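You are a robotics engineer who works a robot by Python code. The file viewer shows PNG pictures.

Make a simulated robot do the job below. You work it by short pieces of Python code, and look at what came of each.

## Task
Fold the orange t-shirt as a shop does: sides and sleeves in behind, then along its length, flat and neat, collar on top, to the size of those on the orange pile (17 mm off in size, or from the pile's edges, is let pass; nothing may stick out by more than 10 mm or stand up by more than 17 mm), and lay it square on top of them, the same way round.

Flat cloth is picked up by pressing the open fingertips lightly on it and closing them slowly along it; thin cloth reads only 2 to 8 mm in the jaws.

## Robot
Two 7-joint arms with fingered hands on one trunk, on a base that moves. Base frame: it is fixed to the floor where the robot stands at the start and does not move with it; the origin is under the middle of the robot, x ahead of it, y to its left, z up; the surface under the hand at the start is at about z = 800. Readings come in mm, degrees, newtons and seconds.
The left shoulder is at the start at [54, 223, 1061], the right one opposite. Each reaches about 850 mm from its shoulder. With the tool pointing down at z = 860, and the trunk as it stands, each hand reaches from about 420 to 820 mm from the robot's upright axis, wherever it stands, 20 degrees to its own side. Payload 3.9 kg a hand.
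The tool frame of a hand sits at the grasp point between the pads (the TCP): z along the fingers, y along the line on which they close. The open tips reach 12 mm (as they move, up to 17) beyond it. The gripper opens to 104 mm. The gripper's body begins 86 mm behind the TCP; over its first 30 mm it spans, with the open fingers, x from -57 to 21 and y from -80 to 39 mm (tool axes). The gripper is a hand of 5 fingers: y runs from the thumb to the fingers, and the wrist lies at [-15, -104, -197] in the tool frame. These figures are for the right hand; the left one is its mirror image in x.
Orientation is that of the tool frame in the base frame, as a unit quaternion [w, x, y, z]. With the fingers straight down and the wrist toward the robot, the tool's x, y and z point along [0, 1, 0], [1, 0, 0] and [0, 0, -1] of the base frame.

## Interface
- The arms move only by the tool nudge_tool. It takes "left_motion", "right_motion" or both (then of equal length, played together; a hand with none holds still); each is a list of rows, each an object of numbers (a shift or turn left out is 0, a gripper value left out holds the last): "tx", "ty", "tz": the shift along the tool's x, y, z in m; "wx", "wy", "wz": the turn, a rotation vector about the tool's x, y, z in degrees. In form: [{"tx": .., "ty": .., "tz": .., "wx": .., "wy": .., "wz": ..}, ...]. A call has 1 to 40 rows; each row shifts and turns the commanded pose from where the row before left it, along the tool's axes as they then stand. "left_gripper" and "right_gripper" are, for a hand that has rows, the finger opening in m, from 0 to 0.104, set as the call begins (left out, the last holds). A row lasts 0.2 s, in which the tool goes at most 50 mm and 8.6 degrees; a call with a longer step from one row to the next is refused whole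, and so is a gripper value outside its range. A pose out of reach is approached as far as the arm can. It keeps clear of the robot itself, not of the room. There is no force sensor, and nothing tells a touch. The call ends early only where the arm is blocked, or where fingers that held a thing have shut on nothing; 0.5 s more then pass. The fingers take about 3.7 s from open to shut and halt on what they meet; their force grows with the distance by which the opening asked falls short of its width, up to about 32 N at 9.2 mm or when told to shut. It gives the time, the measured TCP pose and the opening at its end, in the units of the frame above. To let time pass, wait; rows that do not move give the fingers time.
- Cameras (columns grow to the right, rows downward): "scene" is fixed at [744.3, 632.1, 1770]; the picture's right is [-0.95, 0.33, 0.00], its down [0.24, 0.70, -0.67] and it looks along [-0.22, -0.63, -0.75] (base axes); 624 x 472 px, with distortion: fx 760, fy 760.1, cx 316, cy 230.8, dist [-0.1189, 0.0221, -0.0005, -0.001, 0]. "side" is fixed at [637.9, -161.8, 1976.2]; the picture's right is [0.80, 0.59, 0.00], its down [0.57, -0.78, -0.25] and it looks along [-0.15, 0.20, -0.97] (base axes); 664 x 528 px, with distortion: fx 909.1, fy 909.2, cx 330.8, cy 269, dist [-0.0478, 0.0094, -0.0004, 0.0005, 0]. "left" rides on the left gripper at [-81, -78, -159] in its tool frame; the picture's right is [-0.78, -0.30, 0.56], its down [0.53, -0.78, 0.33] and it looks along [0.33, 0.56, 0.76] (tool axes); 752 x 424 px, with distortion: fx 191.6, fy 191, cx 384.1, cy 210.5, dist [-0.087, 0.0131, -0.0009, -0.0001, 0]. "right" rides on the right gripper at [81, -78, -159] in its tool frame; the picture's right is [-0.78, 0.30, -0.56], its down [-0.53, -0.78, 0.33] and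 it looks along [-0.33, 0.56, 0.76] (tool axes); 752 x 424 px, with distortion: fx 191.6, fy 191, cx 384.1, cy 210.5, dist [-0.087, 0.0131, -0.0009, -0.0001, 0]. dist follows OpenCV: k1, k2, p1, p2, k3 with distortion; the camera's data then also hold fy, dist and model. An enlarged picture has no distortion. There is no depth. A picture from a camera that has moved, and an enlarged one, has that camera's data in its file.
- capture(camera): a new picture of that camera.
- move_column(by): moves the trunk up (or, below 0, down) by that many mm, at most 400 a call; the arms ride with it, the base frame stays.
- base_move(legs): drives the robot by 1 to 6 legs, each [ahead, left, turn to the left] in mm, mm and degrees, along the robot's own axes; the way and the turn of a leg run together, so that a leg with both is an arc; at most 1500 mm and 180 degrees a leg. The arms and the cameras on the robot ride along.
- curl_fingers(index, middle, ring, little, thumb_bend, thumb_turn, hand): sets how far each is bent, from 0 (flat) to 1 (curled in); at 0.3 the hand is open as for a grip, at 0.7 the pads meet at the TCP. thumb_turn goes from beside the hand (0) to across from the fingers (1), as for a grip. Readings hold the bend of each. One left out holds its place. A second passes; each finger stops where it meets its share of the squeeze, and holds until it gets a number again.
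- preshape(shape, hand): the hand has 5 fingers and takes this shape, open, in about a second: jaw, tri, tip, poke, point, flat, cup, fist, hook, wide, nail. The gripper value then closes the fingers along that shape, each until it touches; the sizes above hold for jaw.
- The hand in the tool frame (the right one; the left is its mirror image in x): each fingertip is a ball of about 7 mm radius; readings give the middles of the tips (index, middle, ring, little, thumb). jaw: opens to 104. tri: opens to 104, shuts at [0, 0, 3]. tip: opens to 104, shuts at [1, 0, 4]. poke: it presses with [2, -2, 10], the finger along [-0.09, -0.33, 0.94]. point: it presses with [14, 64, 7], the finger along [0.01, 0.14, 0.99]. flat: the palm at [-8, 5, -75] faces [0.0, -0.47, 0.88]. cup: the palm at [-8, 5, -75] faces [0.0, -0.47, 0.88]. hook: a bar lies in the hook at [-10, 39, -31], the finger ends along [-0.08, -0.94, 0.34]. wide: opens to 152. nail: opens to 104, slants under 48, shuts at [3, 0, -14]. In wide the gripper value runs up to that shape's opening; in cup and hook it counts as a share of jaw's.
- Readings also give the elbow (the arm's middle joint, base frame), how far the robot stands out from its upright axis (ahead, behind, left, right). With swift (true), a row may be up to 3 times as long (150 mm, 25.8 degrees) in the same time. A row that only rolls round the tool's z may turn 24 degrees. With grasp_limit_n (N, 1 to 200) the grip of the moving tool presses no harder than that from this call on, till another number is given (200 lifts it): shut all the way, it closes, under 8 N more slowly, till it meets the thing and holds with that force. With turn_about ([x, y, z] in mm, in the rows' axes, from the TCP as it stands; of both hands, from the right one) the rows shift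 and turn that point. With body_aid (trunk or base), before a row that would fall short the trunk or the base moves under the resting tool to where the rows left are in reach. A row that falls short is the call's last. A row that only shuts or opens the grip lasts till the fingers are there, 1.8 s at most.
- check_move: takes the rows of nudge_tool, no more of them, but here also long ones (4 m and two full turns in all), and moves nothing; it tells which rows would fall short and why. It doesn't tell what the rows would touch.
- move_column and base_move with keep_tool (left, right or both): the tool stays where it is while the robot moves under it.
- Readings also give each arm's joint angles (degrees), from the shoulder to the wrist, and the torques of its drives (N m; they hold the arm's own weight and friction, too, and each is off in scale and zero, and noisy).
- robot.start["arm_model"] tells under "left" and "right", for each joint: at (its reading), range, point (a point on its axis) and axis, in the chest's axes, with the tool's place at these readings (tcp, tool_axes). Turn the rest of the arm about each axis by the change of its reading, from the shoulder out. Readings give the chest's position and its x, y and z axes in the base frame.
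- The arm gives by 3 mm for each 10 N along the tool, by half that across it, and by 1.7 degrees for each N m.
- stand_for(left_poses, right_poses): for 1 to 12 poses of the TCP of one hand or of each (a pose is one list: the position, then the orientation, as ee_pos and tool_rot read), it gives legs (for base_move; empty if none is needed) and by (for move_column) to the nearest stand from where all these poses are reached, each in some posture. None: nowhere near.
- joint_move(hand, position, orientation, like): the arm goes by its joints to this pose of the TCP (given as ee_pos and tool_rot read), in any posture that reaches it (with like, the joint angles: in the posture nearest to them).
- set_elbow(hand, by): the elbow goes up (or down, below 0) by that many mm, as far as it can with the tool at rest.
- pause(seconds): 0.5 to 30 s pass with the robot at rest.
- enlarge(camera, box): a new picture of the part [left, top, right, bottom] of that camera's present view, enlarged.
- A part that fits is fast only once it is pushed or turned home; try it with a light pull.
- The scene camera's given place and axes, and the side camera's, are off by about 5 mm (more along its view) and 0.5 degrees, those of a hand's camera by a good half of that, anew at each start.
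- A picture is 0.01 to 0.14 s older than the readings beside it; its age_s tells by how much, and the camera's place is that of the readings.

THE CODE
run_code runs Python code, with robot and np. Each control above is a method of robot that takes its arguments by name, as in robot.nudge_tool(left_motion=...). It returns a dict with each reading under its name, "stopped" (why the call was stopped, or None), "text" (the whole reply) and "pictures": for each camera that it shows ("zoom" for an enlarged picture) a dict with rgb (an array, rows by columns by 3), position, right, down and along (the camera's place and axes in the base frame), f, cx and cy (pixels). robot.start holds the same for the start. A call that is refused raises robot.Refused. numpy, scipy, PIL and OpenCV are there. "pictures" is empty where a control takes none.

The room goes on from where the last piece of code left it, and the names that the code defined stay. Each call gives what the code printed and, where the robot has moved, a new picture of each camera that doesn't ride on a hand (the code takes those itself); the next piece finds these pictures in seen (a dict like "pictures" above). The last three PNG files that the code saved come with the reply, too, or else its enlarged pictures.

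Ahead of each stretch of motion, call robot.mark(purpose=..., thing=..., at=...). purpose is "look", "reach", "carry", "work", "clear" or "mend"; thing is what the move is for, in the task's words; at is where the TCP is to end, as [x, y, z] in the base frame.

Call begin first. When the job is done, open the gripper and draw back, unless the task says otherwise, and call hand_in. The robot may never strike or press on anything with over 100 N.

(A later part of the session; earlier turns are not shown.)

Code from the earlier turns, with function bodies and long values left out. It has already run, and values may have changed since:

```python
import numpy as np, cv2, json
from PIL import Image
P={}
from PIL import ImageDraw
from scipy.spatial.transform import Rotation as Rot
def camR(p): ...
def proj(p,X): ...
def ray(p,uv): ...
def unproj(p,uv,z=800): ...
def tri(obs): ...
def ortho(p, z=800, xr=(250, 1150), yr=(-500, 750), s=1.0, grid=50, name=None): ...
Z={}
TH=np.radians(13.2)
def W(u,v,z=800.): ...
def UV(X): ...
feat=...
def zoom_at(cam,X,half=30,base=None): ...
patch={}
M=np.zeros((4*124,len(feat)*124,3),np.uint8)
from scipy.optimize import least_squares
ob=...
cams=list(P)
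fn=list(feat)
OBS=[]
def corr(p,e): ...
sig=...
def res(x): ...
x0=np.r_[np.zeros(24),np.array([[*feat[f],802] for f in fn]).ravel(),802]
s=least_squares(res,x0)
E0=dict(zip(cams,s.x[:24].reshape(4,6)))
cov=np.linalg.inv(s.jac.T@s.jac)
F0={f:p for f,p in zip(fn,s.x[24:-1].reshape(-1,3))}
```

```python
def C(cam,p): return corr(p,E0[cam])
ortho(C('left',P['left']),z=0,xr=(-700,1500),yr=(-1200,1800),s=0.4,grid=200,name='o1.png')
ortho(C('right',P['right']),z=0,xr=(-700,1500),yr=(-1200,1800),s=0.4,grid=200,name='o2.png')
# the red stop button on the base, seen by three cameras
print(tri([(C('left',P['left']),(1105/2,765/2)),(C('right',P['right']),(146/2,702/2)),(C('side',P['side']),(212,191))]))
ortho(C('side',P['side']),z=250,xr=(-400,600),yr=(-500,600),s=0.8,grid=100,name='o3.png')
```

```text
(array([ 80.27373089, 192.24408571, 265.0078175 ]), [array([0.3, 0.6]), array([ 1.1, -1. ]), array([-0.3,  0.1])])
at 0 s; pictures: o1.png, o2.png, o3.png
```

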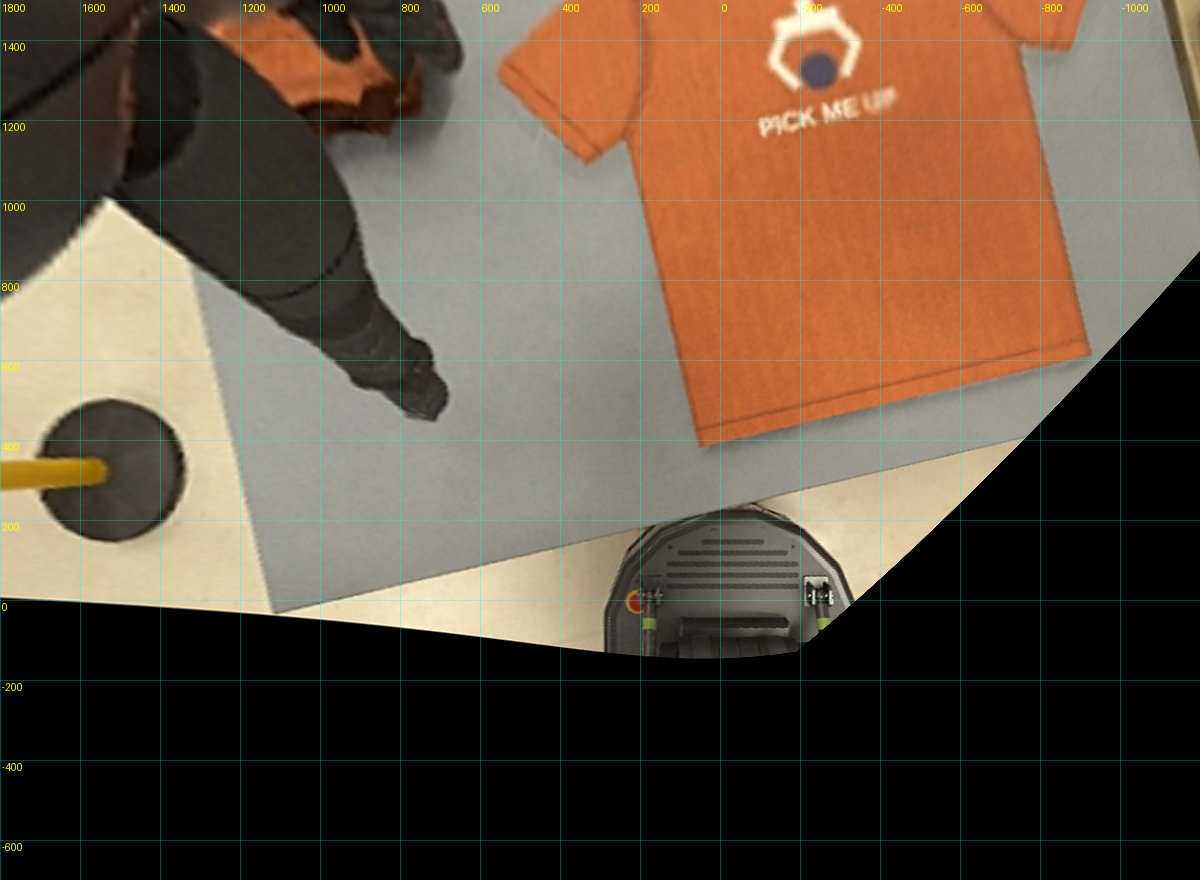

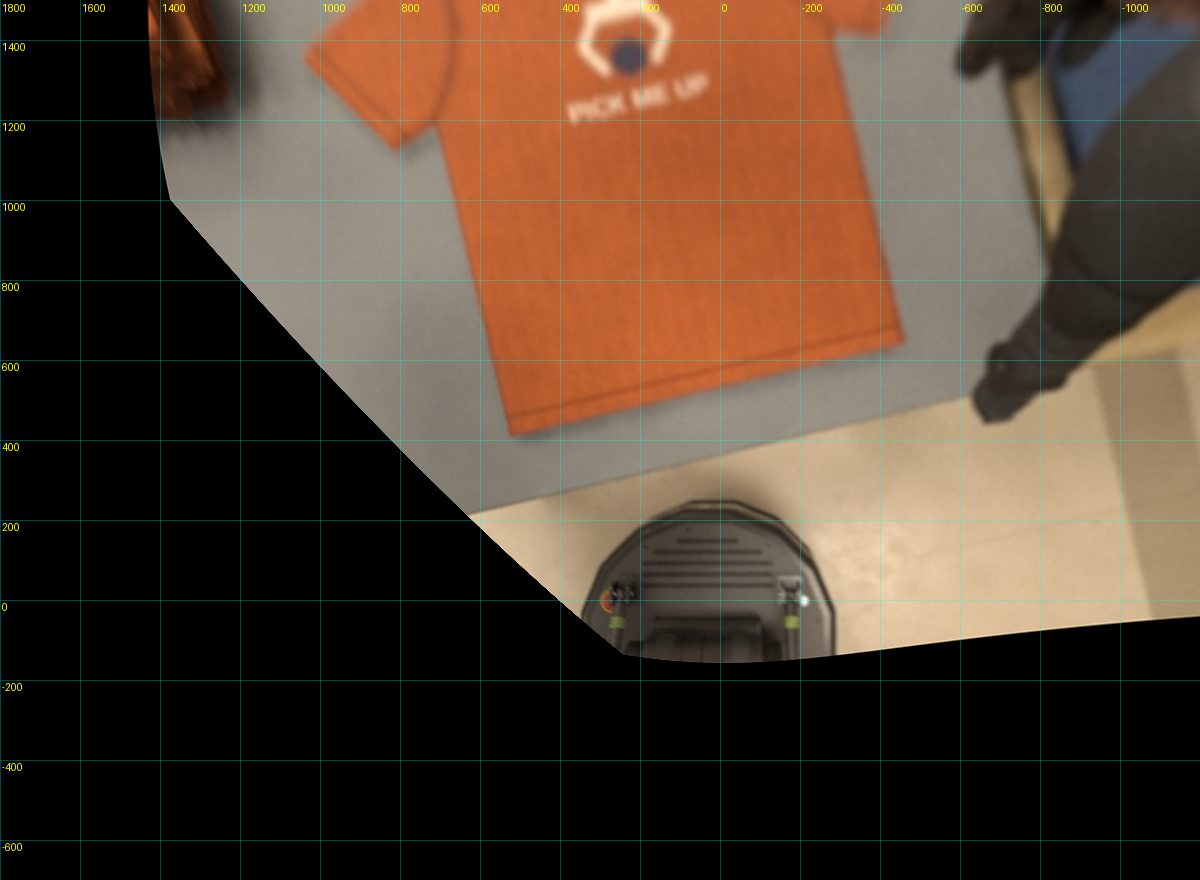

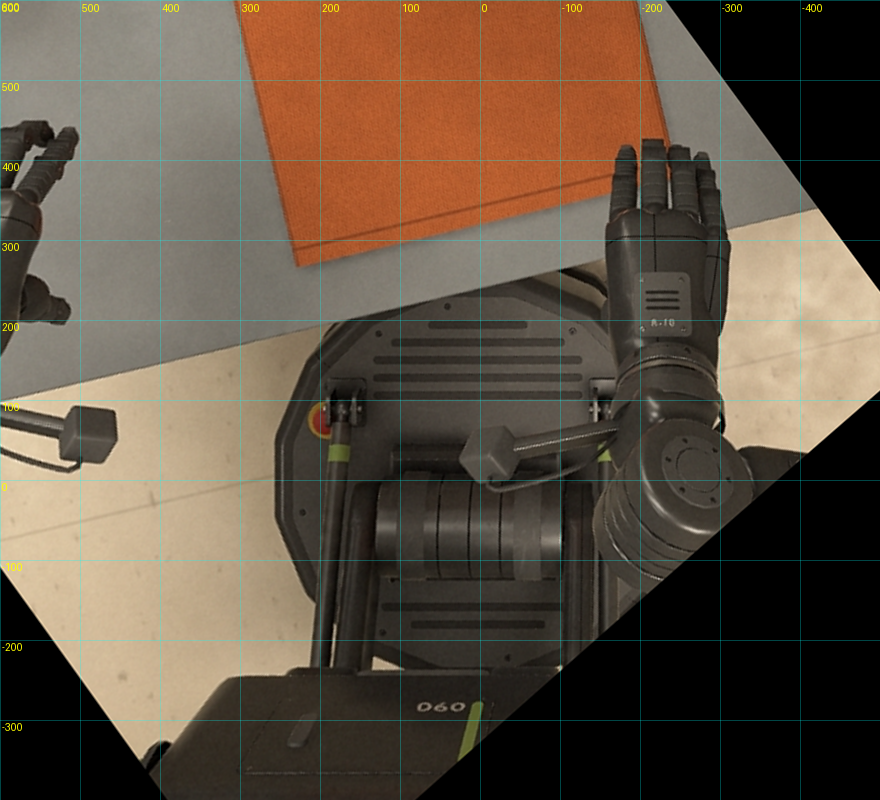

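```python
AM=robot.start['arm_model']
def fk_chest(h,q):
    m=AM[h]; R=np.eye(3); t=np.zeros(3); pts=[]
    for i in range(7):
        a=np.array(m['axis'][i]); a=a/np.linalg.norm(a); p=np.array(m['point'][i])
        pts.append(R@p+t)
        Ri=Rot.from_rotvec(a*np.radians(q[i]-m['at'][i])).as_matrix()
        t=R@(p-Ri@p)+t; R=R@Ri
    return R@np.array(m['tcp'])+t, R@np.array(m['tool_axes']).T, np.array(pts)
CH0=(np.array(robot.start['chest position']),np.array(robot.start['chest axes']).T)
def Rz(d): return Rot.from_euler('z',d,degrees=True).as_matrix()
def chest_at(u,v,head,dz=0):
    # head: heading relative to the table's u axis
    R=Rz(head+13.2); return (R@CH0[0]+W(u,v,dz), R@CH0[1])
def fk(h,q,ch):
    p,R,pts=fk_chest(h,q); return ch[1]@p+ch[0], ch[1]@R, pts@ch[1].T+ch[0]
def ik(h,p,R,ch,q0=None,w=0.02):
    m=AM[h]; rg=np.array(m['range']); q0=np.array(m['at'] if q0 is None else q0,float)
    def f(q):
        a,B,_=fk(h,q,ch)
        return np.r_[a-p,np.degrees(Rot.from_matrix(B@R.T).as_rotvec())*3,w*(q-q0)]
    s=least_squares(f,np.clip(q0,rg[:,0]+3.1,rg[:,1]-3.1),bounds=(rg[:,0]+3,rg[:,1]-3),max_nfev=60)
    return s.x,np.linalg.norm(s.fun[:6])
R_DOWN=np.array([[0,1,0],[1,0,0],[0,0,-1.]]).T
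def TR(yaw=0,pitch=0,roll=0):
    # yaw: direction thumb->fingers, measured from the table's u axis; pitch>0: fingertips swing toward the finger side
    return Rz(13.2+yaw)@R_DOWN@Rot.from_euler('x',-pitch,degrees=True).as_matrix()@Rot.from_euler('y',roll,degrees=True).as_matrix()
np.set_printoptions(suppress=True,precision=1,linewidth=160)
def test(st,h,lst):
    ch=chest_at(*st); q=None
    for (u,v,z,*o) in lst:
        q,e=ik(h,W(u,v,z),TR(*o),ch,q)
        print(h,(u,v,z,*o),'err %.1f'%e,np.round(q),'elbow',np.round(UV(fk(h,q,ch)[2][3])))
for st in [(0,0,-13.2),(30,-100,0),(50,-150,0)]:
    print('STAND',st)
    test(st,'left',[(736,100,812,-45),(736,100,812,-80),(736,100,1320,-80),(736,-100,1100,-80),(736,-240,850,-80),(736,-240,850,-45),(736,-70,812,-80)])
    test(st,'right',[(410,0,812,45),(410,0,812,80),(410,100,1220,80),(410,-100,1100,80),(410,-240,850,80),(410,-160,812,80)])
```

```text
STAND (0, 0, -13.2)
left (736, 100, 812, -45) err 0.0 [ 83.  37. -67.  57.  82. -58. -17.] elbow [403. 321. 994.]
left (736, 100, 812, -80) err 0.3 [ 91.  18. -57.  11.  95. -80. -79.] elbow [ 430.  214. 1029.]
left (736, 100, 1320, -80) err 92.5 [135.  14. -43.   7.  74. -92. -59.] elbow [ 362.  213. 1263.]
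left (736, -100, 1100, -80) err 42.5 [116.  -2. -45.   7.  78. -80. -54.] elbow [ 398.  112. 1173.]
left (736, -240, 850, -80) err 53.6 [ 94. -13. -53.   7.  81. -53. -56.] elbow [ 390.   46. 1046.]
left (736, -240, 850, -45) err 28.5 [ 95. -16. -62.   7.  66. -46. -11.] elbow [ 380.   28. 1048.]
left (736, -70, 812, -80) err 13.9 [ 92.   1. -49.   7.  83. -68. -69.] elbow [ 419.  119. 1034.]
right (410, 0, 812, 45) err 0.0 [  89.   18.  -90.  114. -124.   62. -137.] elbow [ 288. -382. 1008.]
right (410, 0, 812, 80) err 23.3 [ 122.    9. -126.  110.  -90.   15. -169.] elbow [ 289. -333. 1181.]
right (410, 100, 1220, 80) err 48.3 [ 118.  -11.  -43.   72.  -90.   94. -169.] elbow [ 307. -223. 1180.]
right (410, -100, 1100, 80) err 57.5 [  93.   10.  -32.  101.  -90.  111. -169.] elbow [ 308. -347. 1044.]
right (410, -240, 850, 80) err 76.3 [ 137.   41. -144.  126. -110.   16. -169.] elbow [ 159. -478. 1207.]
right (410, -160, 812, 80) err 46.6 [ 132.   27. -144.  121. -104.    7. -169.] elbow [ 221. -423. 1210.]
STAND (30, -100, 0)
left (736, 100, 812, -45) err 0.0 [ 84.  26. -63.  47.  86. -63. -33.] elbow [378. 252. 992.]
left (736, 100, 812, -80) err 15.1 [ 92.  10. -59.   7.  97. -80. -87.] elbow [ 408.  164. 1035.]
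left (736, 100, 1320, -80) err 105.8 [134.  10. -41.   7.  78. -92. -65.] elbow [ 342.  165. 1260.]
left (736, -100, 1100, -80) err 42.2 [117.  -7. -43.   7.  80. -84. -60.] elbow [ 387.   69. 1174.]
left (736, -240, 850, -80) err 42.0 [ 94. -19. -52.   7.  81. -59. -62.] elbow [ 388.   -0. 1049.]
left (736, -240, 850, -45) err 13.5 [ 96. -20. -87.  11.  96. -50. -17.] elbow [ 385.   -8. 1050.]
left (736, -70, 812, -80) err 15.7 [ 93.  -4. -77.   7. 112. -70. -75.] elbow [ 408.   79. 1034.]
right (410, 0, 812, 45) err 0.0 [  90.   14.  -92.  118. -133.   73. -116.] elbow [ 403. -382. 1009.]
right (410, 0, 812, 80) err 0.0 [  94.   18.  -94.  110. -106.   50. -164.] elbow [ 400. -408. 1032.]
right (410, 100, 1220, 80) err 19.1 [ 123.  -13.  -47.   64.  -90.   94. -169.] elbow [ 367. -237. 1202.]
right (410, -100, 1100, 80) err 2.3 [  93.   10.  -32.  105.  -90.  111. -169.] elbow [ 408. -370. 1043.]
right (410, -240, 850, 80) err 36.7 [ 141.   48. -144.  135. -100.   22. -169.] elbow [ 263. -559. 1202.]
right (410, -160, 812, 80) err 8.8 [ 134.   29. -144.  126.  -93.    9. -169.] elbow [ 331. -474. 1216.]
STAND (50, -150, 0)
left (736, 100, 812, -45) err 0.0 [ 82.  34. -62.  53.  88. -64. -34.] elbow [376. 241. 988.]
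left (736, 100, 812, -80) err 8.2 [ 92.  15. -58.   7.  96. -85. -91.] elbow [ 424.  141. 1035.]
left (736, 100, 1320, -80) err 101.2 [135.  14. -43.   7.  79. -96. -68.] elbow [ 355.  136. 1263.]
left (736, -100, 1100, -80) err 26.9 [117.  -3. -44.   7.  82. -91. -62.] elbow [ 409.   42. 1178.]
left (736, -240, 850, -80) err 19.2 [ 95. -16. -54.   7.  85. -67. -64.] elbow [ 415.  -31. 1052.]
left (736, -240, 850, -45) err 0.0 [ 89.  -7. -62.  35.  66. -61.  -8.] elbow [ 424.   14. 1016.]
left (736, -70, 812, -80) err 0.5 [ 91.  -0. -47.   9.  82. -79. -77.] elbow [ 430.   57. 1031.]
right (410, 0, 812, 45) err 0.0 [  90.    4.  -93.  113. -133.   75. -111.] elbow [ 428. -376. 1013.]
right (410, 0, 812, 80) err 0.0 [  89.   10.  -90.  107. -112.   56. -159.] elbow [ 426. -408. 1006.]
right (410, 100, 1220, 80) err 18.7 [ 127.  -19.  -49.   57.  -90.   90. -169.] elbow [ 367. -250. 1215.]
right (410, -100, 1100, 80) err 0.0 [ 102.   13.  -47.  104.  -84.   95. -165.] elbow [ 425. -430. 1095.]
right (410, -240, 850, 80) err 17.4 [ 142.   38. -144.  135.  -93.   15. -169.] elbow [ 309. -566. 1229.]
right (410, -160, 812, 80) err 0.0 [ 129.   25. -135.  125.  -99.   14. -158.] elbow [ 374. -499. 1200.]
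at 0 s; pictures: none, as the robot has not moved
```

```python
Lp=[(722,88,812,-57,0),(730,125,1050,-57,20),(730,130,1300,-57,40),(730,-60,1120,-57,30),(730,-250,975,-57,20),(730,-60,820,-57,0),(722,110,812,-65,0),(722,-220,820,-80,0)]
Rp=[(412,0,812,55,0),(412,110,1000,50,15),(412,130,1205,45,30),(412,-60,1030,45,20),(412,-250,880,45,10),(412,-150,820,55,0),(412,20,812,60,0),(412,-120,820,60,0)]
def evalst(st,verbose=False):
    ch=chest_at(*st); worst=0; mm=999
    for h,lst in(('left',Lp),('right',Rp)):
        q=None; rg=np.array(AM[h]['range'])
        for (u,v,z,*o) in lst:
            q,e=ik(h,W(u,v,z),TR(*o),ch,q); m=np.minimum(q-rg[:,0],rg[:,1]-q)
            worst=max(worst,e); mm=min(mm,m.min())
            if verbose: print(h,(u,v,z,*o),'err %.1f'%e,np.round(q),'elb',np.round(UV(fk(h,q,ch)[2][3])))
    return worst,mm
for st in [(0,0,-13.2),(50,0,-13.2),(50,-60,-13.2),(50,0,-25),(50,60,-25),(50,-60,-25),(70,-100,-15),(20,0,-30)]:
    print(st,np.round(evalst(st),1))
evalst((50,-30,-20),True)
```

```text
(0, 0, -13.2) [40.5  3. ]
(50, 0, -13.2) [12.3  3. ]
(50, -60, -13.2) [0.1 7.9]
(50, 0, -25) [15.  3.]
(50, 60, -25) [33.7  3. ]
(50, -60, -25) [0.1 3. ]
(70, -100, -15) [0.  4.2]
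(20, 0, -30) [22.4  3. ]
left (722, 88, 812, -57, 0) err 0.0 [ 76.  60. -66.  81.  91. -58. -21.] elb [ 431.  360. 1000.]
left (730, 125, 1050, -57, 20) err 0.0 [ 91.  67. -52.  80. 105. -67. -25.] elb [ 414.  388. 1054.]
left (730, 130, 1300, -57, 40) err 0.0 [119.  53. -48.  56. 104. -77. -25.] elb [ 444.  333. 1146.]
left (730, -60, 1120, -57, 30) err 0.0 [100.  48. -57.  83.  89. -56.  -3.] elb [ 474.  301. 1075.]
left (730, -250, 975, -57, 20) err 0.0 [ 95.  21. -70.  67.  72. -49.   8.] elb [ 505.  150. 1046.]
left (730, -60, 820, -57, 0) err 0.0 [ 84.  41. -73.  75.  81. -57.  -6.] elb [ 484.  261. 1001.]
left (722, 110, 812, -65, 0) err 0.0 [ 77.  60. -66.  77.  99. -61. -36.] elb [ 429.  363. 1002.]
left (722, -220, 820, -80, 0) err 0.0 [ 89.  10. -72.  38.  94. -62. -40.] elb [ 493.   88. 1013.]
right (412, 0, 812, 55, 0) err 0.0 [  89.    8.  -91.  113. -120.   60. -145.] elb [ 318. -394. 1005.]
right (412, 110, 1000, 50, 15) err 0.0 [ 103.   -7.  -74.  109. -120.   68. -129.] elb [ 347. -310. 1092.]
right (412, 130, 1205, 45, 30) err 0.0 [ 121.  -10.  -56.   98. -115.   72. -127.] elb [ 323. -286. 1194.]
right (412, -60, 1030, 45, 20) err 0.0 [  98.   23.  -63.  128. -112.   68. -136.] elb [ 277. -468. 1067.]
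right (412, -250, 880, 45, 10) err 2.2 [ 130.   51. -128.  128.  -91.   22. -169.] elb [ 122. -554. 1164.]
right (412, -150, 820, 55, 0) err 0.0 [ 120.   27. -123.  122. -101.   26. -155.] elb [ 243. -482. 1161.]
right (412, 20, 812, 60, 0) err 0.0 [ 113.   -0. -112.  110. -111.   33. -136.] elb [ 330. -349. 1137.]
right (412, -120, 820, 60, 0) err 0.0 [ 117.   24. -118.  119.  -98.   28. -160.] elb [ 262. -468. 1148.]
at 0 s; pictures: none, as the robot has not moved
```

```python
Lp=[(722,88,812,-57,0),(730,125,1050,-57,20),(730,130,1300,-57,40),(730,-60,1120,-57,30),(730,-250,975,-57,20),(730,-60,820,-57,0),(722,110,812,-65,0),(722,-220,820,-80,0),(412,-60,812,0,0),(630,-60,1000,0,0),(850,-60,830,0,10)]
Rp=[(412,0,812,55,0),(412,110,1000,50,15),(412,130,1205,45,30),(412,-60,1030,45,20),(412,-250,880,35,10),(412,-150,820,55,0),(412,20,812,60,0),(412,-120,820,60,0),(412,-200,812,0,0),(630,-200,1000,0,0),(850,-200,830,0,10)]
for st in [(50,-60,-13.2),(50,-100,-8),(60,-120,-5),(70,-120,-8),(60,-140,0),(80,-130,-5)]:
    print(st,np.round(evalst(st),1))
evalst((60,-120,-7),True)
```

```text
(50, -60, -13.2) [27.3  3. ]
(50, -100, -8) [15.9  3. ]
(60, -120, -5) [22.7  3. ]
(70, -120, -8) [24.4  3. ]
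(60, -140, 0) [34.6  3. ]
(80, -130, -5) [35.1  3. ]
left (722, 88, 812, -57, 0) err 0.0 [ 77.  46. -60.  67.  92. -66. -37.] elb [394. 287. 982.]
left (730, 125, 1050, -57, 20) err 0.0 [ 93.  50. -48.  63. 105. -77. -39.] elb [ 390.  308. 1052.]
left (730, 130, 1300, -57, 40) err 0.1 [125.  34. -45.  24. 106. -86. -46.] elb [ 403.  238. 1197.]
left (730, -60, 1120, -57, 30) err 0.0 [ 98.  38. -53.  73.  97. -60. -17.] elb [ 431.  248. 1070.]
left (730, -250, 975, -57, 20) err 0.0 [ 93.  15. -66.  65.  78. -51.  -4.] elb [ 467.  121. 1038.]
left (730, -60, 820, -57, 0) err 0.0 [ 84.  31. -70.  66.  85. -61. -21.] elb [440. 211. 992.]
left (722, 110, 812, -65, 0) err 0.0 [ 79.  45. -62.  60.  99. -70. -51.] elb [398. 285. 989.]
left (722, -220, 820, -80, 0) err 0.0 [ 89.   1. -68.  32.  94. -67. -50.] elb [ 461.   45. 1011.]
left (412, -60, 812, 0, 0) err 17.2 [  83.   32.  -88.  141.   45. -112.  107.] elb [435. 217. 983.]
left (630, -60, 1000, 0, 0) err 0.0 [102.  33. -70. 101.  61. -99.  67.] elb [ 441.  224. 1086.]
left (850, -60, 830, 0, 10) err 0.0 [ 90.  16. -80.  48.  45. -55.  50.] elb [ 464.  127. 1013.]
right (412, 0, 812, 55, 0) err 0.0 [  90.    5.  -92.  113. -128.   66. -127.] elb [ 407. -394. 1009.]
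right (412, 110, 1000, 50, 15) err 0.0 [ 105.  -12.  -76.  104. -126.   75. -118.] elb [ 409. -301. 1102.]
right (412, 130, 1205, 45, 30) err 0.0 [ 124.  -15.  -59.   91. -122.   78. -119.] elb [ 373. -280. 1205.]
right (412, -60, 1030, 45, 20) err 0.0 [ 103.   17.  -67.  131. -121.   79. -116.] elb [ 391. -465. 1093.]
right (412, -250, 880, 35, 10) err 17.6 [  83.   56.  -72.  141. -120.   65. -135.] elb [ 248. -630. 1013.]
right (412, -150, 820, 55, 0) err 0.0 [  82.   33.  -82.  131. -123.   67. -144.] elb [ 337. -544.  980.]
right (412, 20, 812, 60, 0) err 0.0 [  82.    2.  -86.  109. -128.   70. -139.] elb [ 400. -377.  969.]
right (412, -120, 820, 60, 0) err 0.0 [  82.   28.  -83.  127. -121.   66. -147.] elb [ 355. -518.  980.]
right (412, -200, 812, 0, 0) err 0.0 [  74.   26.  -81.  138. -145.  109.  -91.] elb [ 345. -507.  936.]
right (630, -200, 1000, 0, 0) err 0.0 [  97.   15.  -62.   89. -126.   98. -125.] elb [ 397. -453. 1061.]
right (850, -200, 830, 0, 10) err 8.5 [  92.  -15.  -71.    7. -129.   40. -155.] elb [ 406. -281. 1030.]
at 0 s; pictures: none, as the robot has not moved
```

```python
sp=C('side',Z['side_pile']); lp=C('left',Z['left_pile']); rp=C('right',Z['right_pile'])
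X,e=tri([(sp,(367,264)),(lp,(391,286))]); print('top neck R',UV(X),e)
X,e=tri([(sp,(393,345)),(rp,(348,49))]); print('top shoulder R',UV(X),e)
X,e=tri([(sp,(352,292)),(rp,(215,87))]); print('2nd neck R',UV(X),e)
for z in (801,):
    print('bottom near corner',UV(unproj(rp,(384,184),z)),'far',UV(unproj(rp,(640,66),z)),UV(unproj(rp,(651,42),810)))
def orthoT(p,z=801,ur=(330,1060),vr=(-480,420),s=1.3,grid=50,name=None):
    us=np.arange(ur[1],ur[0],-1/s); vs=np.arange(vr[1],vr[0],-1/s)
    V,U=np.meshgrid(vs,us)
    X=np.stack([U*np.cos(TH)-V*np.sin(TH),U*np.sin(TH)+V*np.cos(TH),np.full_like(U,z)],-1)
    uv=proj(p,X).astype(np.float32)
    I=Image.fromarray(cv2.remap(np.ascontiguousarray(p['rgb']),uv[...,0],uv[...,1],cv2.INTER_CUBIC))
    if grid:
        d=ImageDraw.Draw(I,'RGBA')
        for x in range(int(np.ceil(ur[0]/grid))*grid,int(ur[1])+1,grid):
            r=(ur[1]-x)*s; d.line([(0,r),(I.width,r)],fill=(0,255,255,70)); d.text((2,r+1),str(x),fill=(255,255,0,255))
        for y in range(int(np.ceil(vr[0]/grid))*grid,int(vr[1])+1,grid):
            c=(vr[1]-y)*s; d.line([(c,0),(c,I.height)],fill=(0,255,255,70)); d.text((c+2,2),str(y),fill=(255,255,0,255))
    if name: I.save(name)
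    return I
orthoT(sp,z=850,ur=(660,900),vr=(130,400),s=3.5,grid=20,name='o1.png')
orthoT(C('right',P['right']),z=805,ur=(640,1060),vr=(100,450),s=2,grid=20,name='o2.png')
```

```text
top neck R [700.6 202.7 845.8] [array([-0.1, -0.1]), array([-0. , -0.1])]
top shoulder R [725.9 162.2 855.7] [array([0. , 0.8]), array([-2.2, -1.3])]
2nd neck R [700.4 193.6 827.2] [array([-0.1, -0.3]), array([ 0.3, -0. ])]
bottom near corner [724.3 171.9 801. ] far [903.3 169.5 801. ] [914.7 168.2 810. ]
at 0 s; pictures: o1.png, o2.png
```

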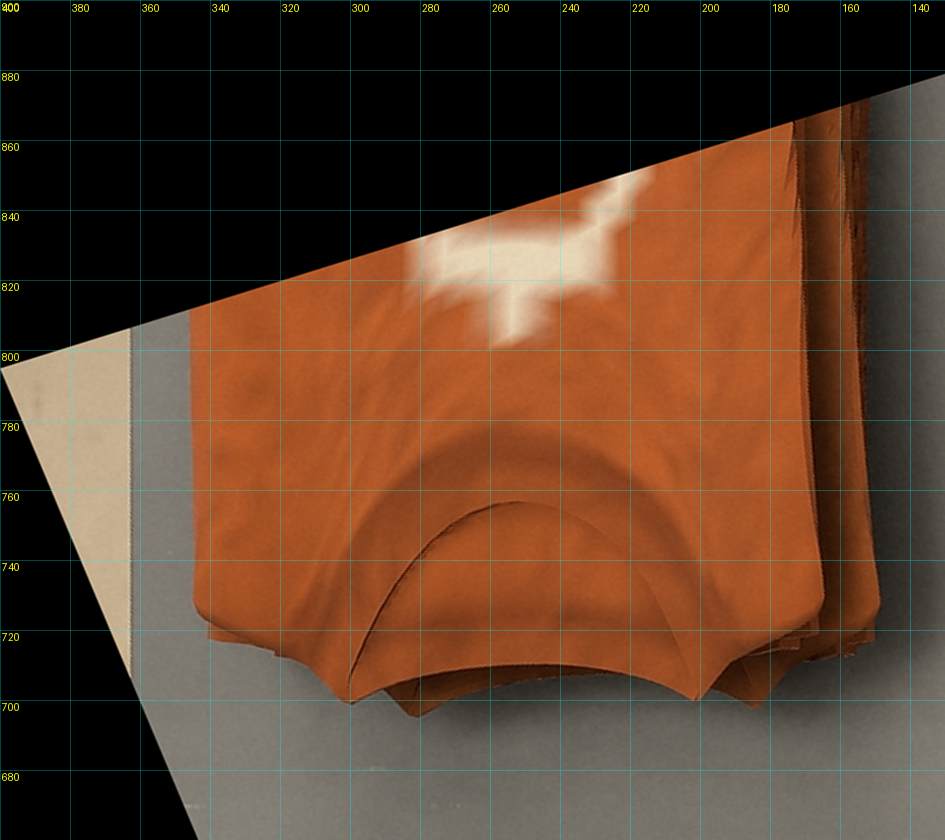

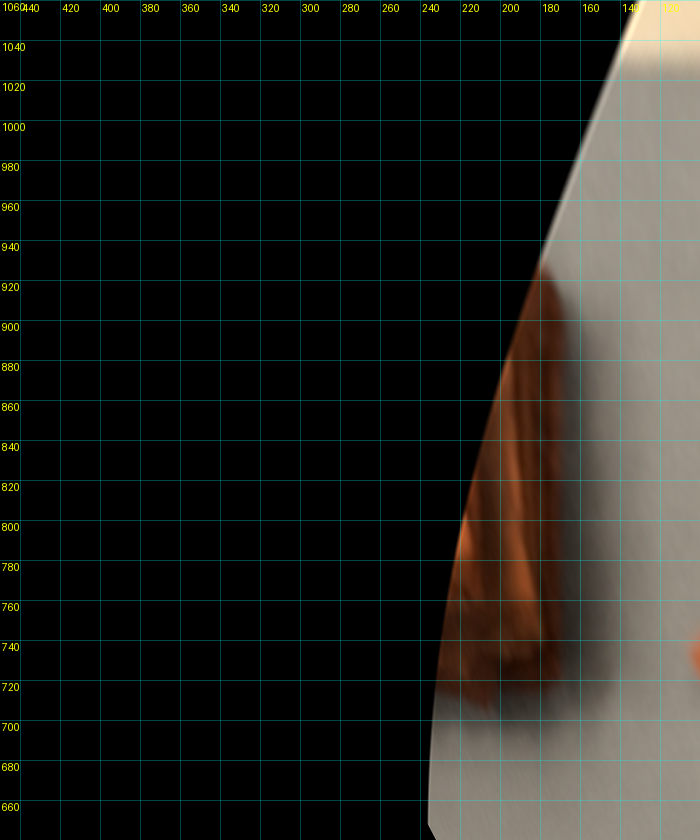

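```python
from scipy.interpolate import CubicSpline, PchipInterpolator
from scipy.spatial.transform import Slerp
def q2R(q): return Rot.from_quat([q[1],q[2],q[3],q[0]]).as_matrix()
def R2q(R): x,y,z,w=Rot.from_matrix(R).as_quat(); return [w,x,y,z]
CMD={}; LAST={}
def sync(r,hands=('left','right')):
    LAST['r']=r
    for h in hands: CMD[h]=(np.array(r[h+'_ee_pos'],float),q2R(r[h+'_tool_rot']))
def angles(R):
    # inverse of TR
    M=Rz(-13.2)@R@R_DOWN.T   # = Rz(yaw) * (R_DOWN Rx(-p) Ry(r) R_DOWN^T)
    a=Rot.from_matrix(M).as_euler('ZYX',degrees=True)
    return np.array([a[0],-a[1],a[2]])
assert np.allclose(angles(TR(30,20,10)),[30,20,10])
def state(h): p,R=CMD[h]; return np.r_[UV(p),angles(R)]
def show(r):
    print('t',r['clock'],'stopped',r['stopped'])
    for h in('left','right'):
        p=np.array(r[h+'_ee_pos']); 
        print(h,'uv',UV(p),'ang',angles(q2R(r[h+'_tool_rot'])),'dcmd',UV(p)-UV(CMD[h][0]),'w',r[h+'_gripper_width'])
        print('   q',np.array(r[h+'_joint angles']),'tq',np.round(r[h+'_joint torques'],2).tolist(),'elb',UV(np.array(r[h+'_elbow'])))
        print('   tips',np.array(r[h+'_fingertips']).tolist(),'bend',r[h+'_bend'])
def rows_for(h,S):
    p,R=CMD[h]; rows=[]
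    for s in S:
        p2=W(*s[:3]); R2=TR(*s[3:])
        t=R.T@(p2-p)/1000; w=np.degrees(Rot.from_matrix(R.T@R2).as_rotvec())
        rows.append(dict(tx=float(t[0]),ty=float(t[1]),tz=float(t[2]),wx=float(w[0]),wy=float(w[1]),wz=float(w[2])))
        p,R=p2,R2
    return rows,(p,R)
def full(w): w=list(w); return np.array(w+[0]*(6-len(w)),float)
def path(wl=None,wr=None,n=None,vmax=35,ease=True):
    # smooth paths through way points (u,v,z,yaw,pitch,roll); both hands pass their i-th point together
    Wp={h:np.array([state(h)]+[full(w) for w in ws]) for h,ws in(('left',wl),('right',wr)) if ws is not None}
    seg=np.max([np.maximum(np.linalg.norm(np.diff(a[:,:3],axis=0),axis=1),np.linalg.norm(np.diff(a[:,3:],axis=0),axis=1)*5.5) for a in Wp.values()],axis=0)+1e-3
    t=np.r_[0,np.cumsum(seg)]
    if n is None: n=int(max(2,np.ceil(t[-1]/vmax)+(3 if ease else 0)))
    k=np.arange(n)+0.5
    sp_=np.minimum(1,np.minimum(k,n-k)/3.0) if ease else np.ones(n)
    s=np.cumsum(sp_)/sp_.sum()*t[-1]
    return {h:PchipInterpolator(t,a)(s) for h,a in Wp.items()}
def play(S,lg=None,rg=None,check=False,quiet=False,**kw):
    a={};end={}
    for h in S: a[h+'_motion'],end[h]=rows_for(h,S[h])
    if check:
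        r=robot.check_move(**a); print(r['text'][:1500]); return r
    if lg is not None: a['left_gripper']=lg/1000
    if rg is not None: a['right_gripper']=rg/1000
    r=robot.nudge_tool(**a,**kw); LAST['r']=r
    for h in S: CMD[h]=end[h]
    if not quiet or r['stopped']: show(r)
    return r
robot.mark(purpose='reach',thing='orange t-shirt, left sleeve and hem corner',at=W(711,84,815).round().tolist())
r=robot.base_move(legs=[[62,-45,0]]); sync(r); show(r); print(r['robot x, y, heading'],r['chest position'])
```

```text
t 1.7 stopped None
left uv [ 550.9   41.3 1038. ] ang [-13.2  -0.2   0. ] dcmd [0. 0. 0.] w 103.6
   q [109.7  54.6 -67.1 119.7  77.7 -98.2  61.2] tq [10.84, -1.82, 5.46, -0.95, -0.8, 0.51, 0.1] elb [ 406.8  350.4 1108. ]
   tips [[-5.8, 58.2, 2.6], [10.6, 59.2, 3.4], [27.8, 59.0, 0.2], [43.6, 57.0, -19.3], [0.0, -59.2, 1.8]] bend [0.3, 0.3, 0.3, 0.3, 0.3, 0.97]
right uv [ 448.2 -337.6 1031.7] ang [-13.2  -0.2   0. ] dcmd [0. 0. 0.] w 103.6
   q [ 114.1   51.7  -72.6  122.7 -101.1   97.2 -111.7] tq [7.47, -1.02, 5.64, -2.71, -0.98, -0.4, -0.09] elb [ 199.  -574.6 1125. ]
   tips [[5.7, 58.1, 2.3], [-11.8, 59.5, 4.3], [-28.3, 58.8, 0.3], [-43.7, 56.7, -19.4], [-0.5, -58.5, 2.2]] bend [0.3, 0.3, 0.3, 0.3, 0.3, 0.97]
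[60.4, -48.6, 0.2] [77.9, -45.1, 1066.8]
at 2 s; pictures: scene, side
```

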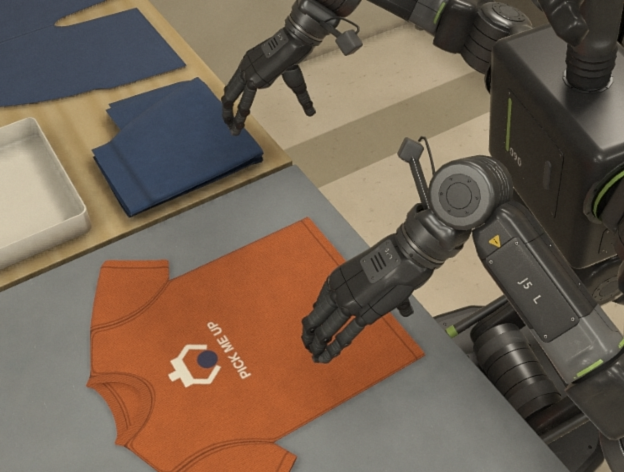

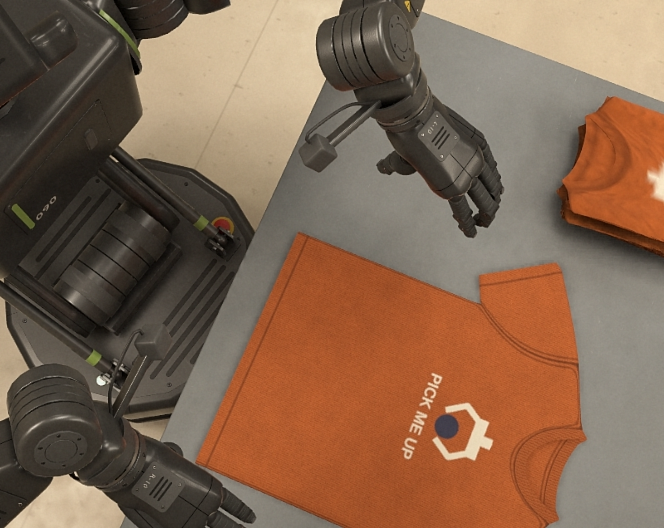

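```python
P1={c:robot.capture(camera=c)['pictures'][c] for c in('left','right')}
Lw=[(732,79,850,-57,0),(732,79,815,-57,0),(732,125,1050,-57,20),(732,130,1310,-57,40),(732,-60,1120,-57,30),(732,-250,975,-57,20),(732,-60,820,-57,0)]
Rw=[(419,-7,850,58,0),(419,-7,815,58,0),(419,105,980,50,15),(419,130,1225,45,30),(419,-60,1035,45,20),(419,-250,890,35,10),(419,-150,820,55,0)]
S=path(Lw,Rw,n=39,ease=False)
r=play(S,check=True)
orthoT(C('left',P1['left']),z=852,ur=(600,1060),vr=(50,450),s=2,grid=20,name='o2.png')
```

```text
every row is in reach
left fingertips at the last pose, as now bent (base frame): [[764.0, 64.0, 818.0], [777.0, 76.0, 817.0], [789.0, 87.0, 821.0], [797.0, 100.0, 840.0], [684.0, 150.0, 819.0]]
right fingertips at the last pose, as now bent (base frame): [[458.0, 6.0, 818.0], [475.0, 0.0, 817.0], [490.0, -6.0, 821.0], [503.0, -13.0, 840.0], [420.0, -105.0, 819.0]]
at 2 s; pictures: scene, side, o2.png
```

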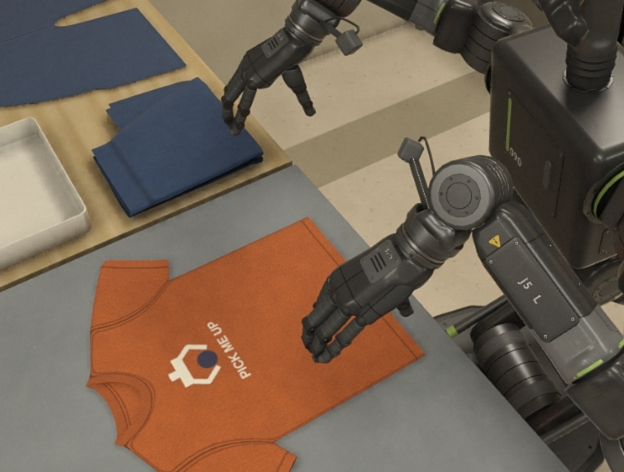

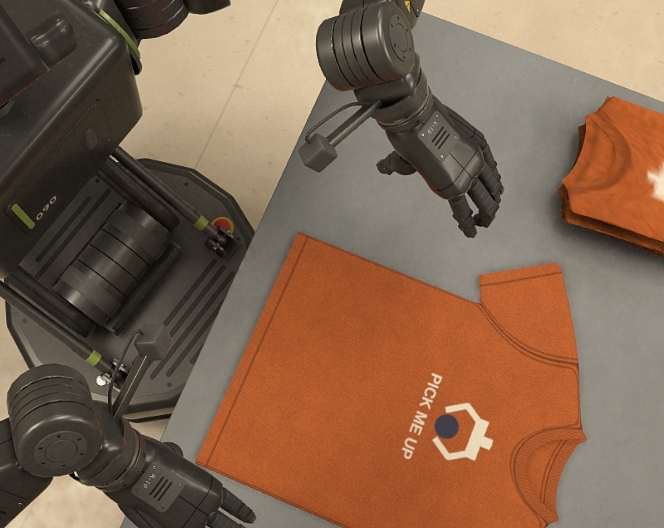

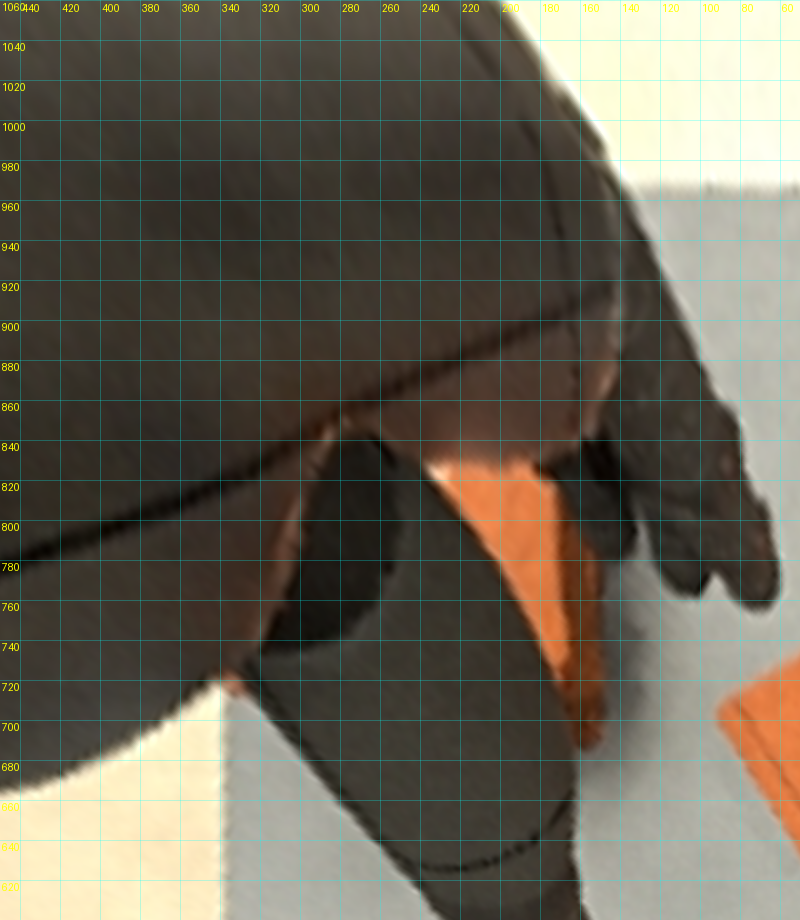

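```python
robot.mark(purpose='reach',thing='orange t-shirt, left sleeve and hem corner',at=W(732,79,815).round().tolist())
S=path([(700,72,925,-48,0),(732,79,836,-57,0)],[(421,-50,915,48,0),(419,-7,836,58,0)],vmax=32)
r=play(S,lg=38,rg=38)
def caps(cs=('left','right')): return {c:robot.capture(camera=c)['pictures'][c] for c in cs}
P2=caps()
for c in P2: Image.fromarray(P2[c]['rgb']).resize((1504,848),Image.LANCZOS).save(c+'.png')
```

```text
t 6.3 stopped None
left uv [731.9  78.6 837.4] ang [-57.    0.2   0.2] dcmd [-0.1 -0.4  1.4] w 37.6
   q [ 82.7  49.  -67.   72.5  92.1 -62.8 -26.2] tq [15.53, 2.12, 6.75, 2.72, 0.25, 0.63, 0.18] elb [ 423.4  324.9 1005. ]
   tips [[-4.9, 25.9, 3.6], [10.9, 25.5, 3.8], [26.8, 27.1, 0.6], [42.1, 28.4, -11.4], [1.0, -25.8, 3.3]] bend [0.55, 0.55, 0.55, 0.55, 0.55, 1.0]
right uv [418.7  -7.5 837.1] ang [57.7  0.1  0. ] dcmd [-0.3 -0.5  1.1] w 39.3
   q [  91.4   11.7  -88.1  115.6 -118.    62.6 -142.7] tq [8.8, -0.09, 7.0, 1.24, -0.47, -0.57, -0.05] elb [ 355.5 -406.9 1020. ]
   tips [[5.7, 25.6, 3.3], [-10.8, 26.5, 4.9], [-27.4, 26.6, 0.0], [-42.5, 29.2, -11.4], [0.1, -27.5, 2.8]] bend [0.55, 0.55, 0.55, 0.55, 0.54, 1.0]
at 6 s; pictures: scene, side, left.png, right.png
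```

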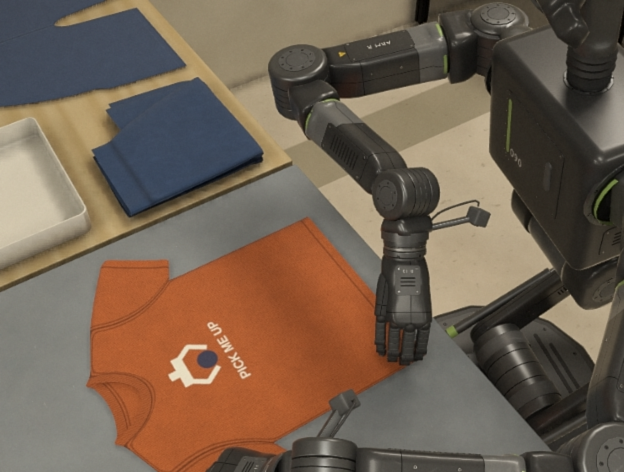

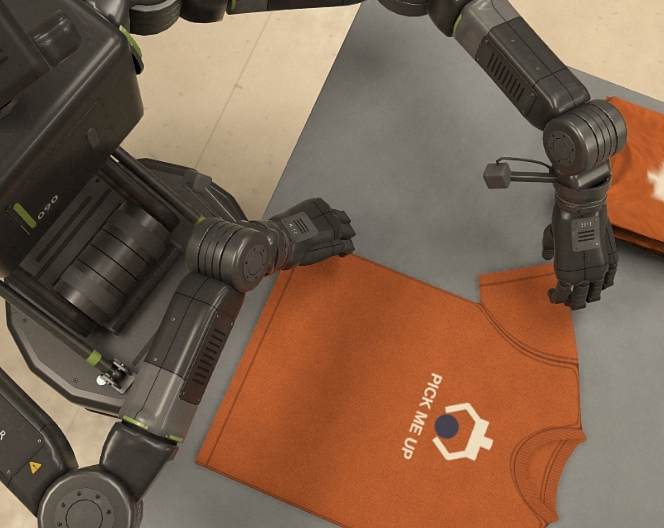

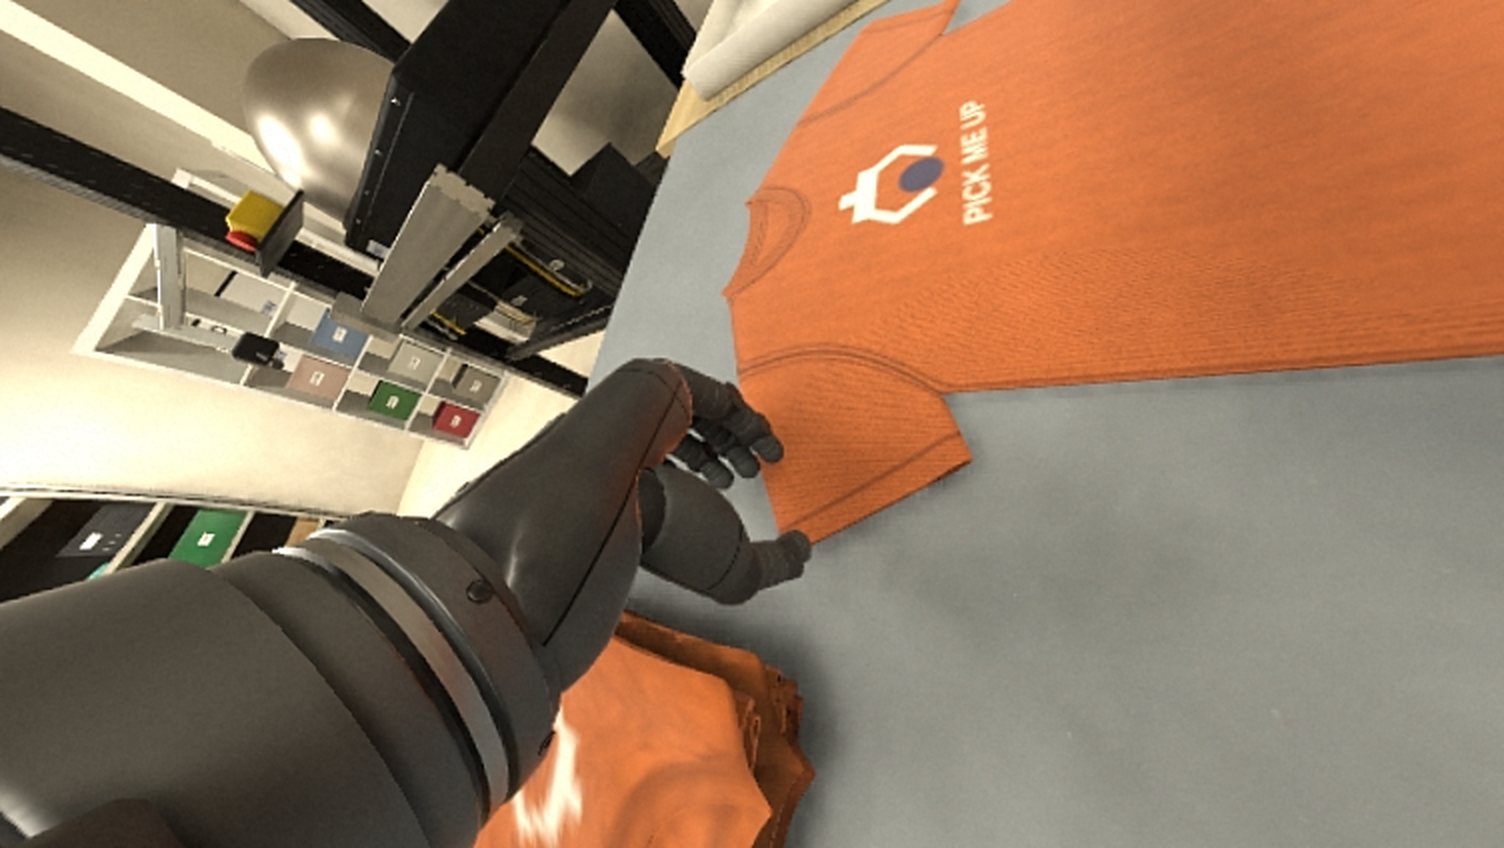

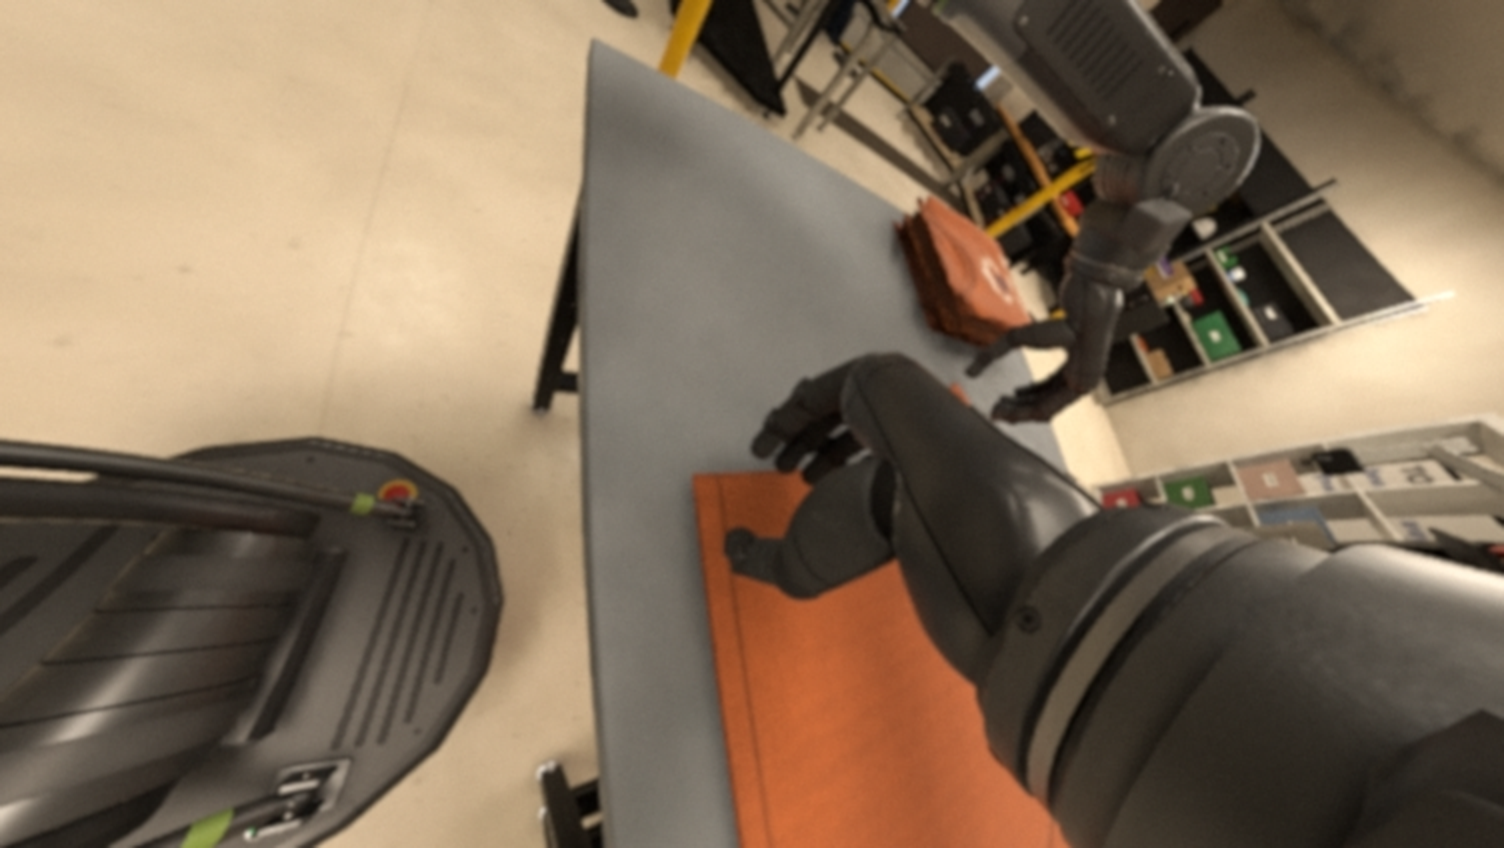

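```python
print('leg L',UV(unproj(C('right',P2['right']),(541/2,410/2),0)),'leg R',UV(unproj(C('right',P2['right']),(547/2,768/2),0)))
use={'left':['pitL','cuffL','neckL','neckR','dot','pitR'],'right':['hemL']}
tiles=[]
for cam in use:
    for f in use[cam]:
        x,y=feat[f]
        z=zoom_at(cam,np.array([x,y,802.]),base=P2[cam])
        a=np.array(ortho(z,z=802,xr=(x-20,x+20),yr=(y-20,y+20),s=5,grid=0))[:200,:200].copy()
        a[100,:]=a[100,:]//2+np.array([0,100,100],np.uint8); a[:,100]=a[:,100]//2+np.array([0,100,100],np.uint8)
        tiles.append(a)
Image.fromarray(np.hstack(tiles)).save('m.png')
Z['rp2']=robot.enlarge(camera='right',box=[430,85,560,215])['pictures']['zoom']
Image.fromarray(Z['rp2']['rgb']).save('a.png')
Z['lp2']=robot.enlarge(camera='left',box=[230,290,430,424])['pictures']['zoom']
Image.fromarray(Z['lp2']['rgb']).save('b.png')
```

```text
leg L [382.4 353.3   0. ] leg R [ 376.2 -409.7   -0. ]
at 6 s; pictures: m.png, a.png, b.png
```

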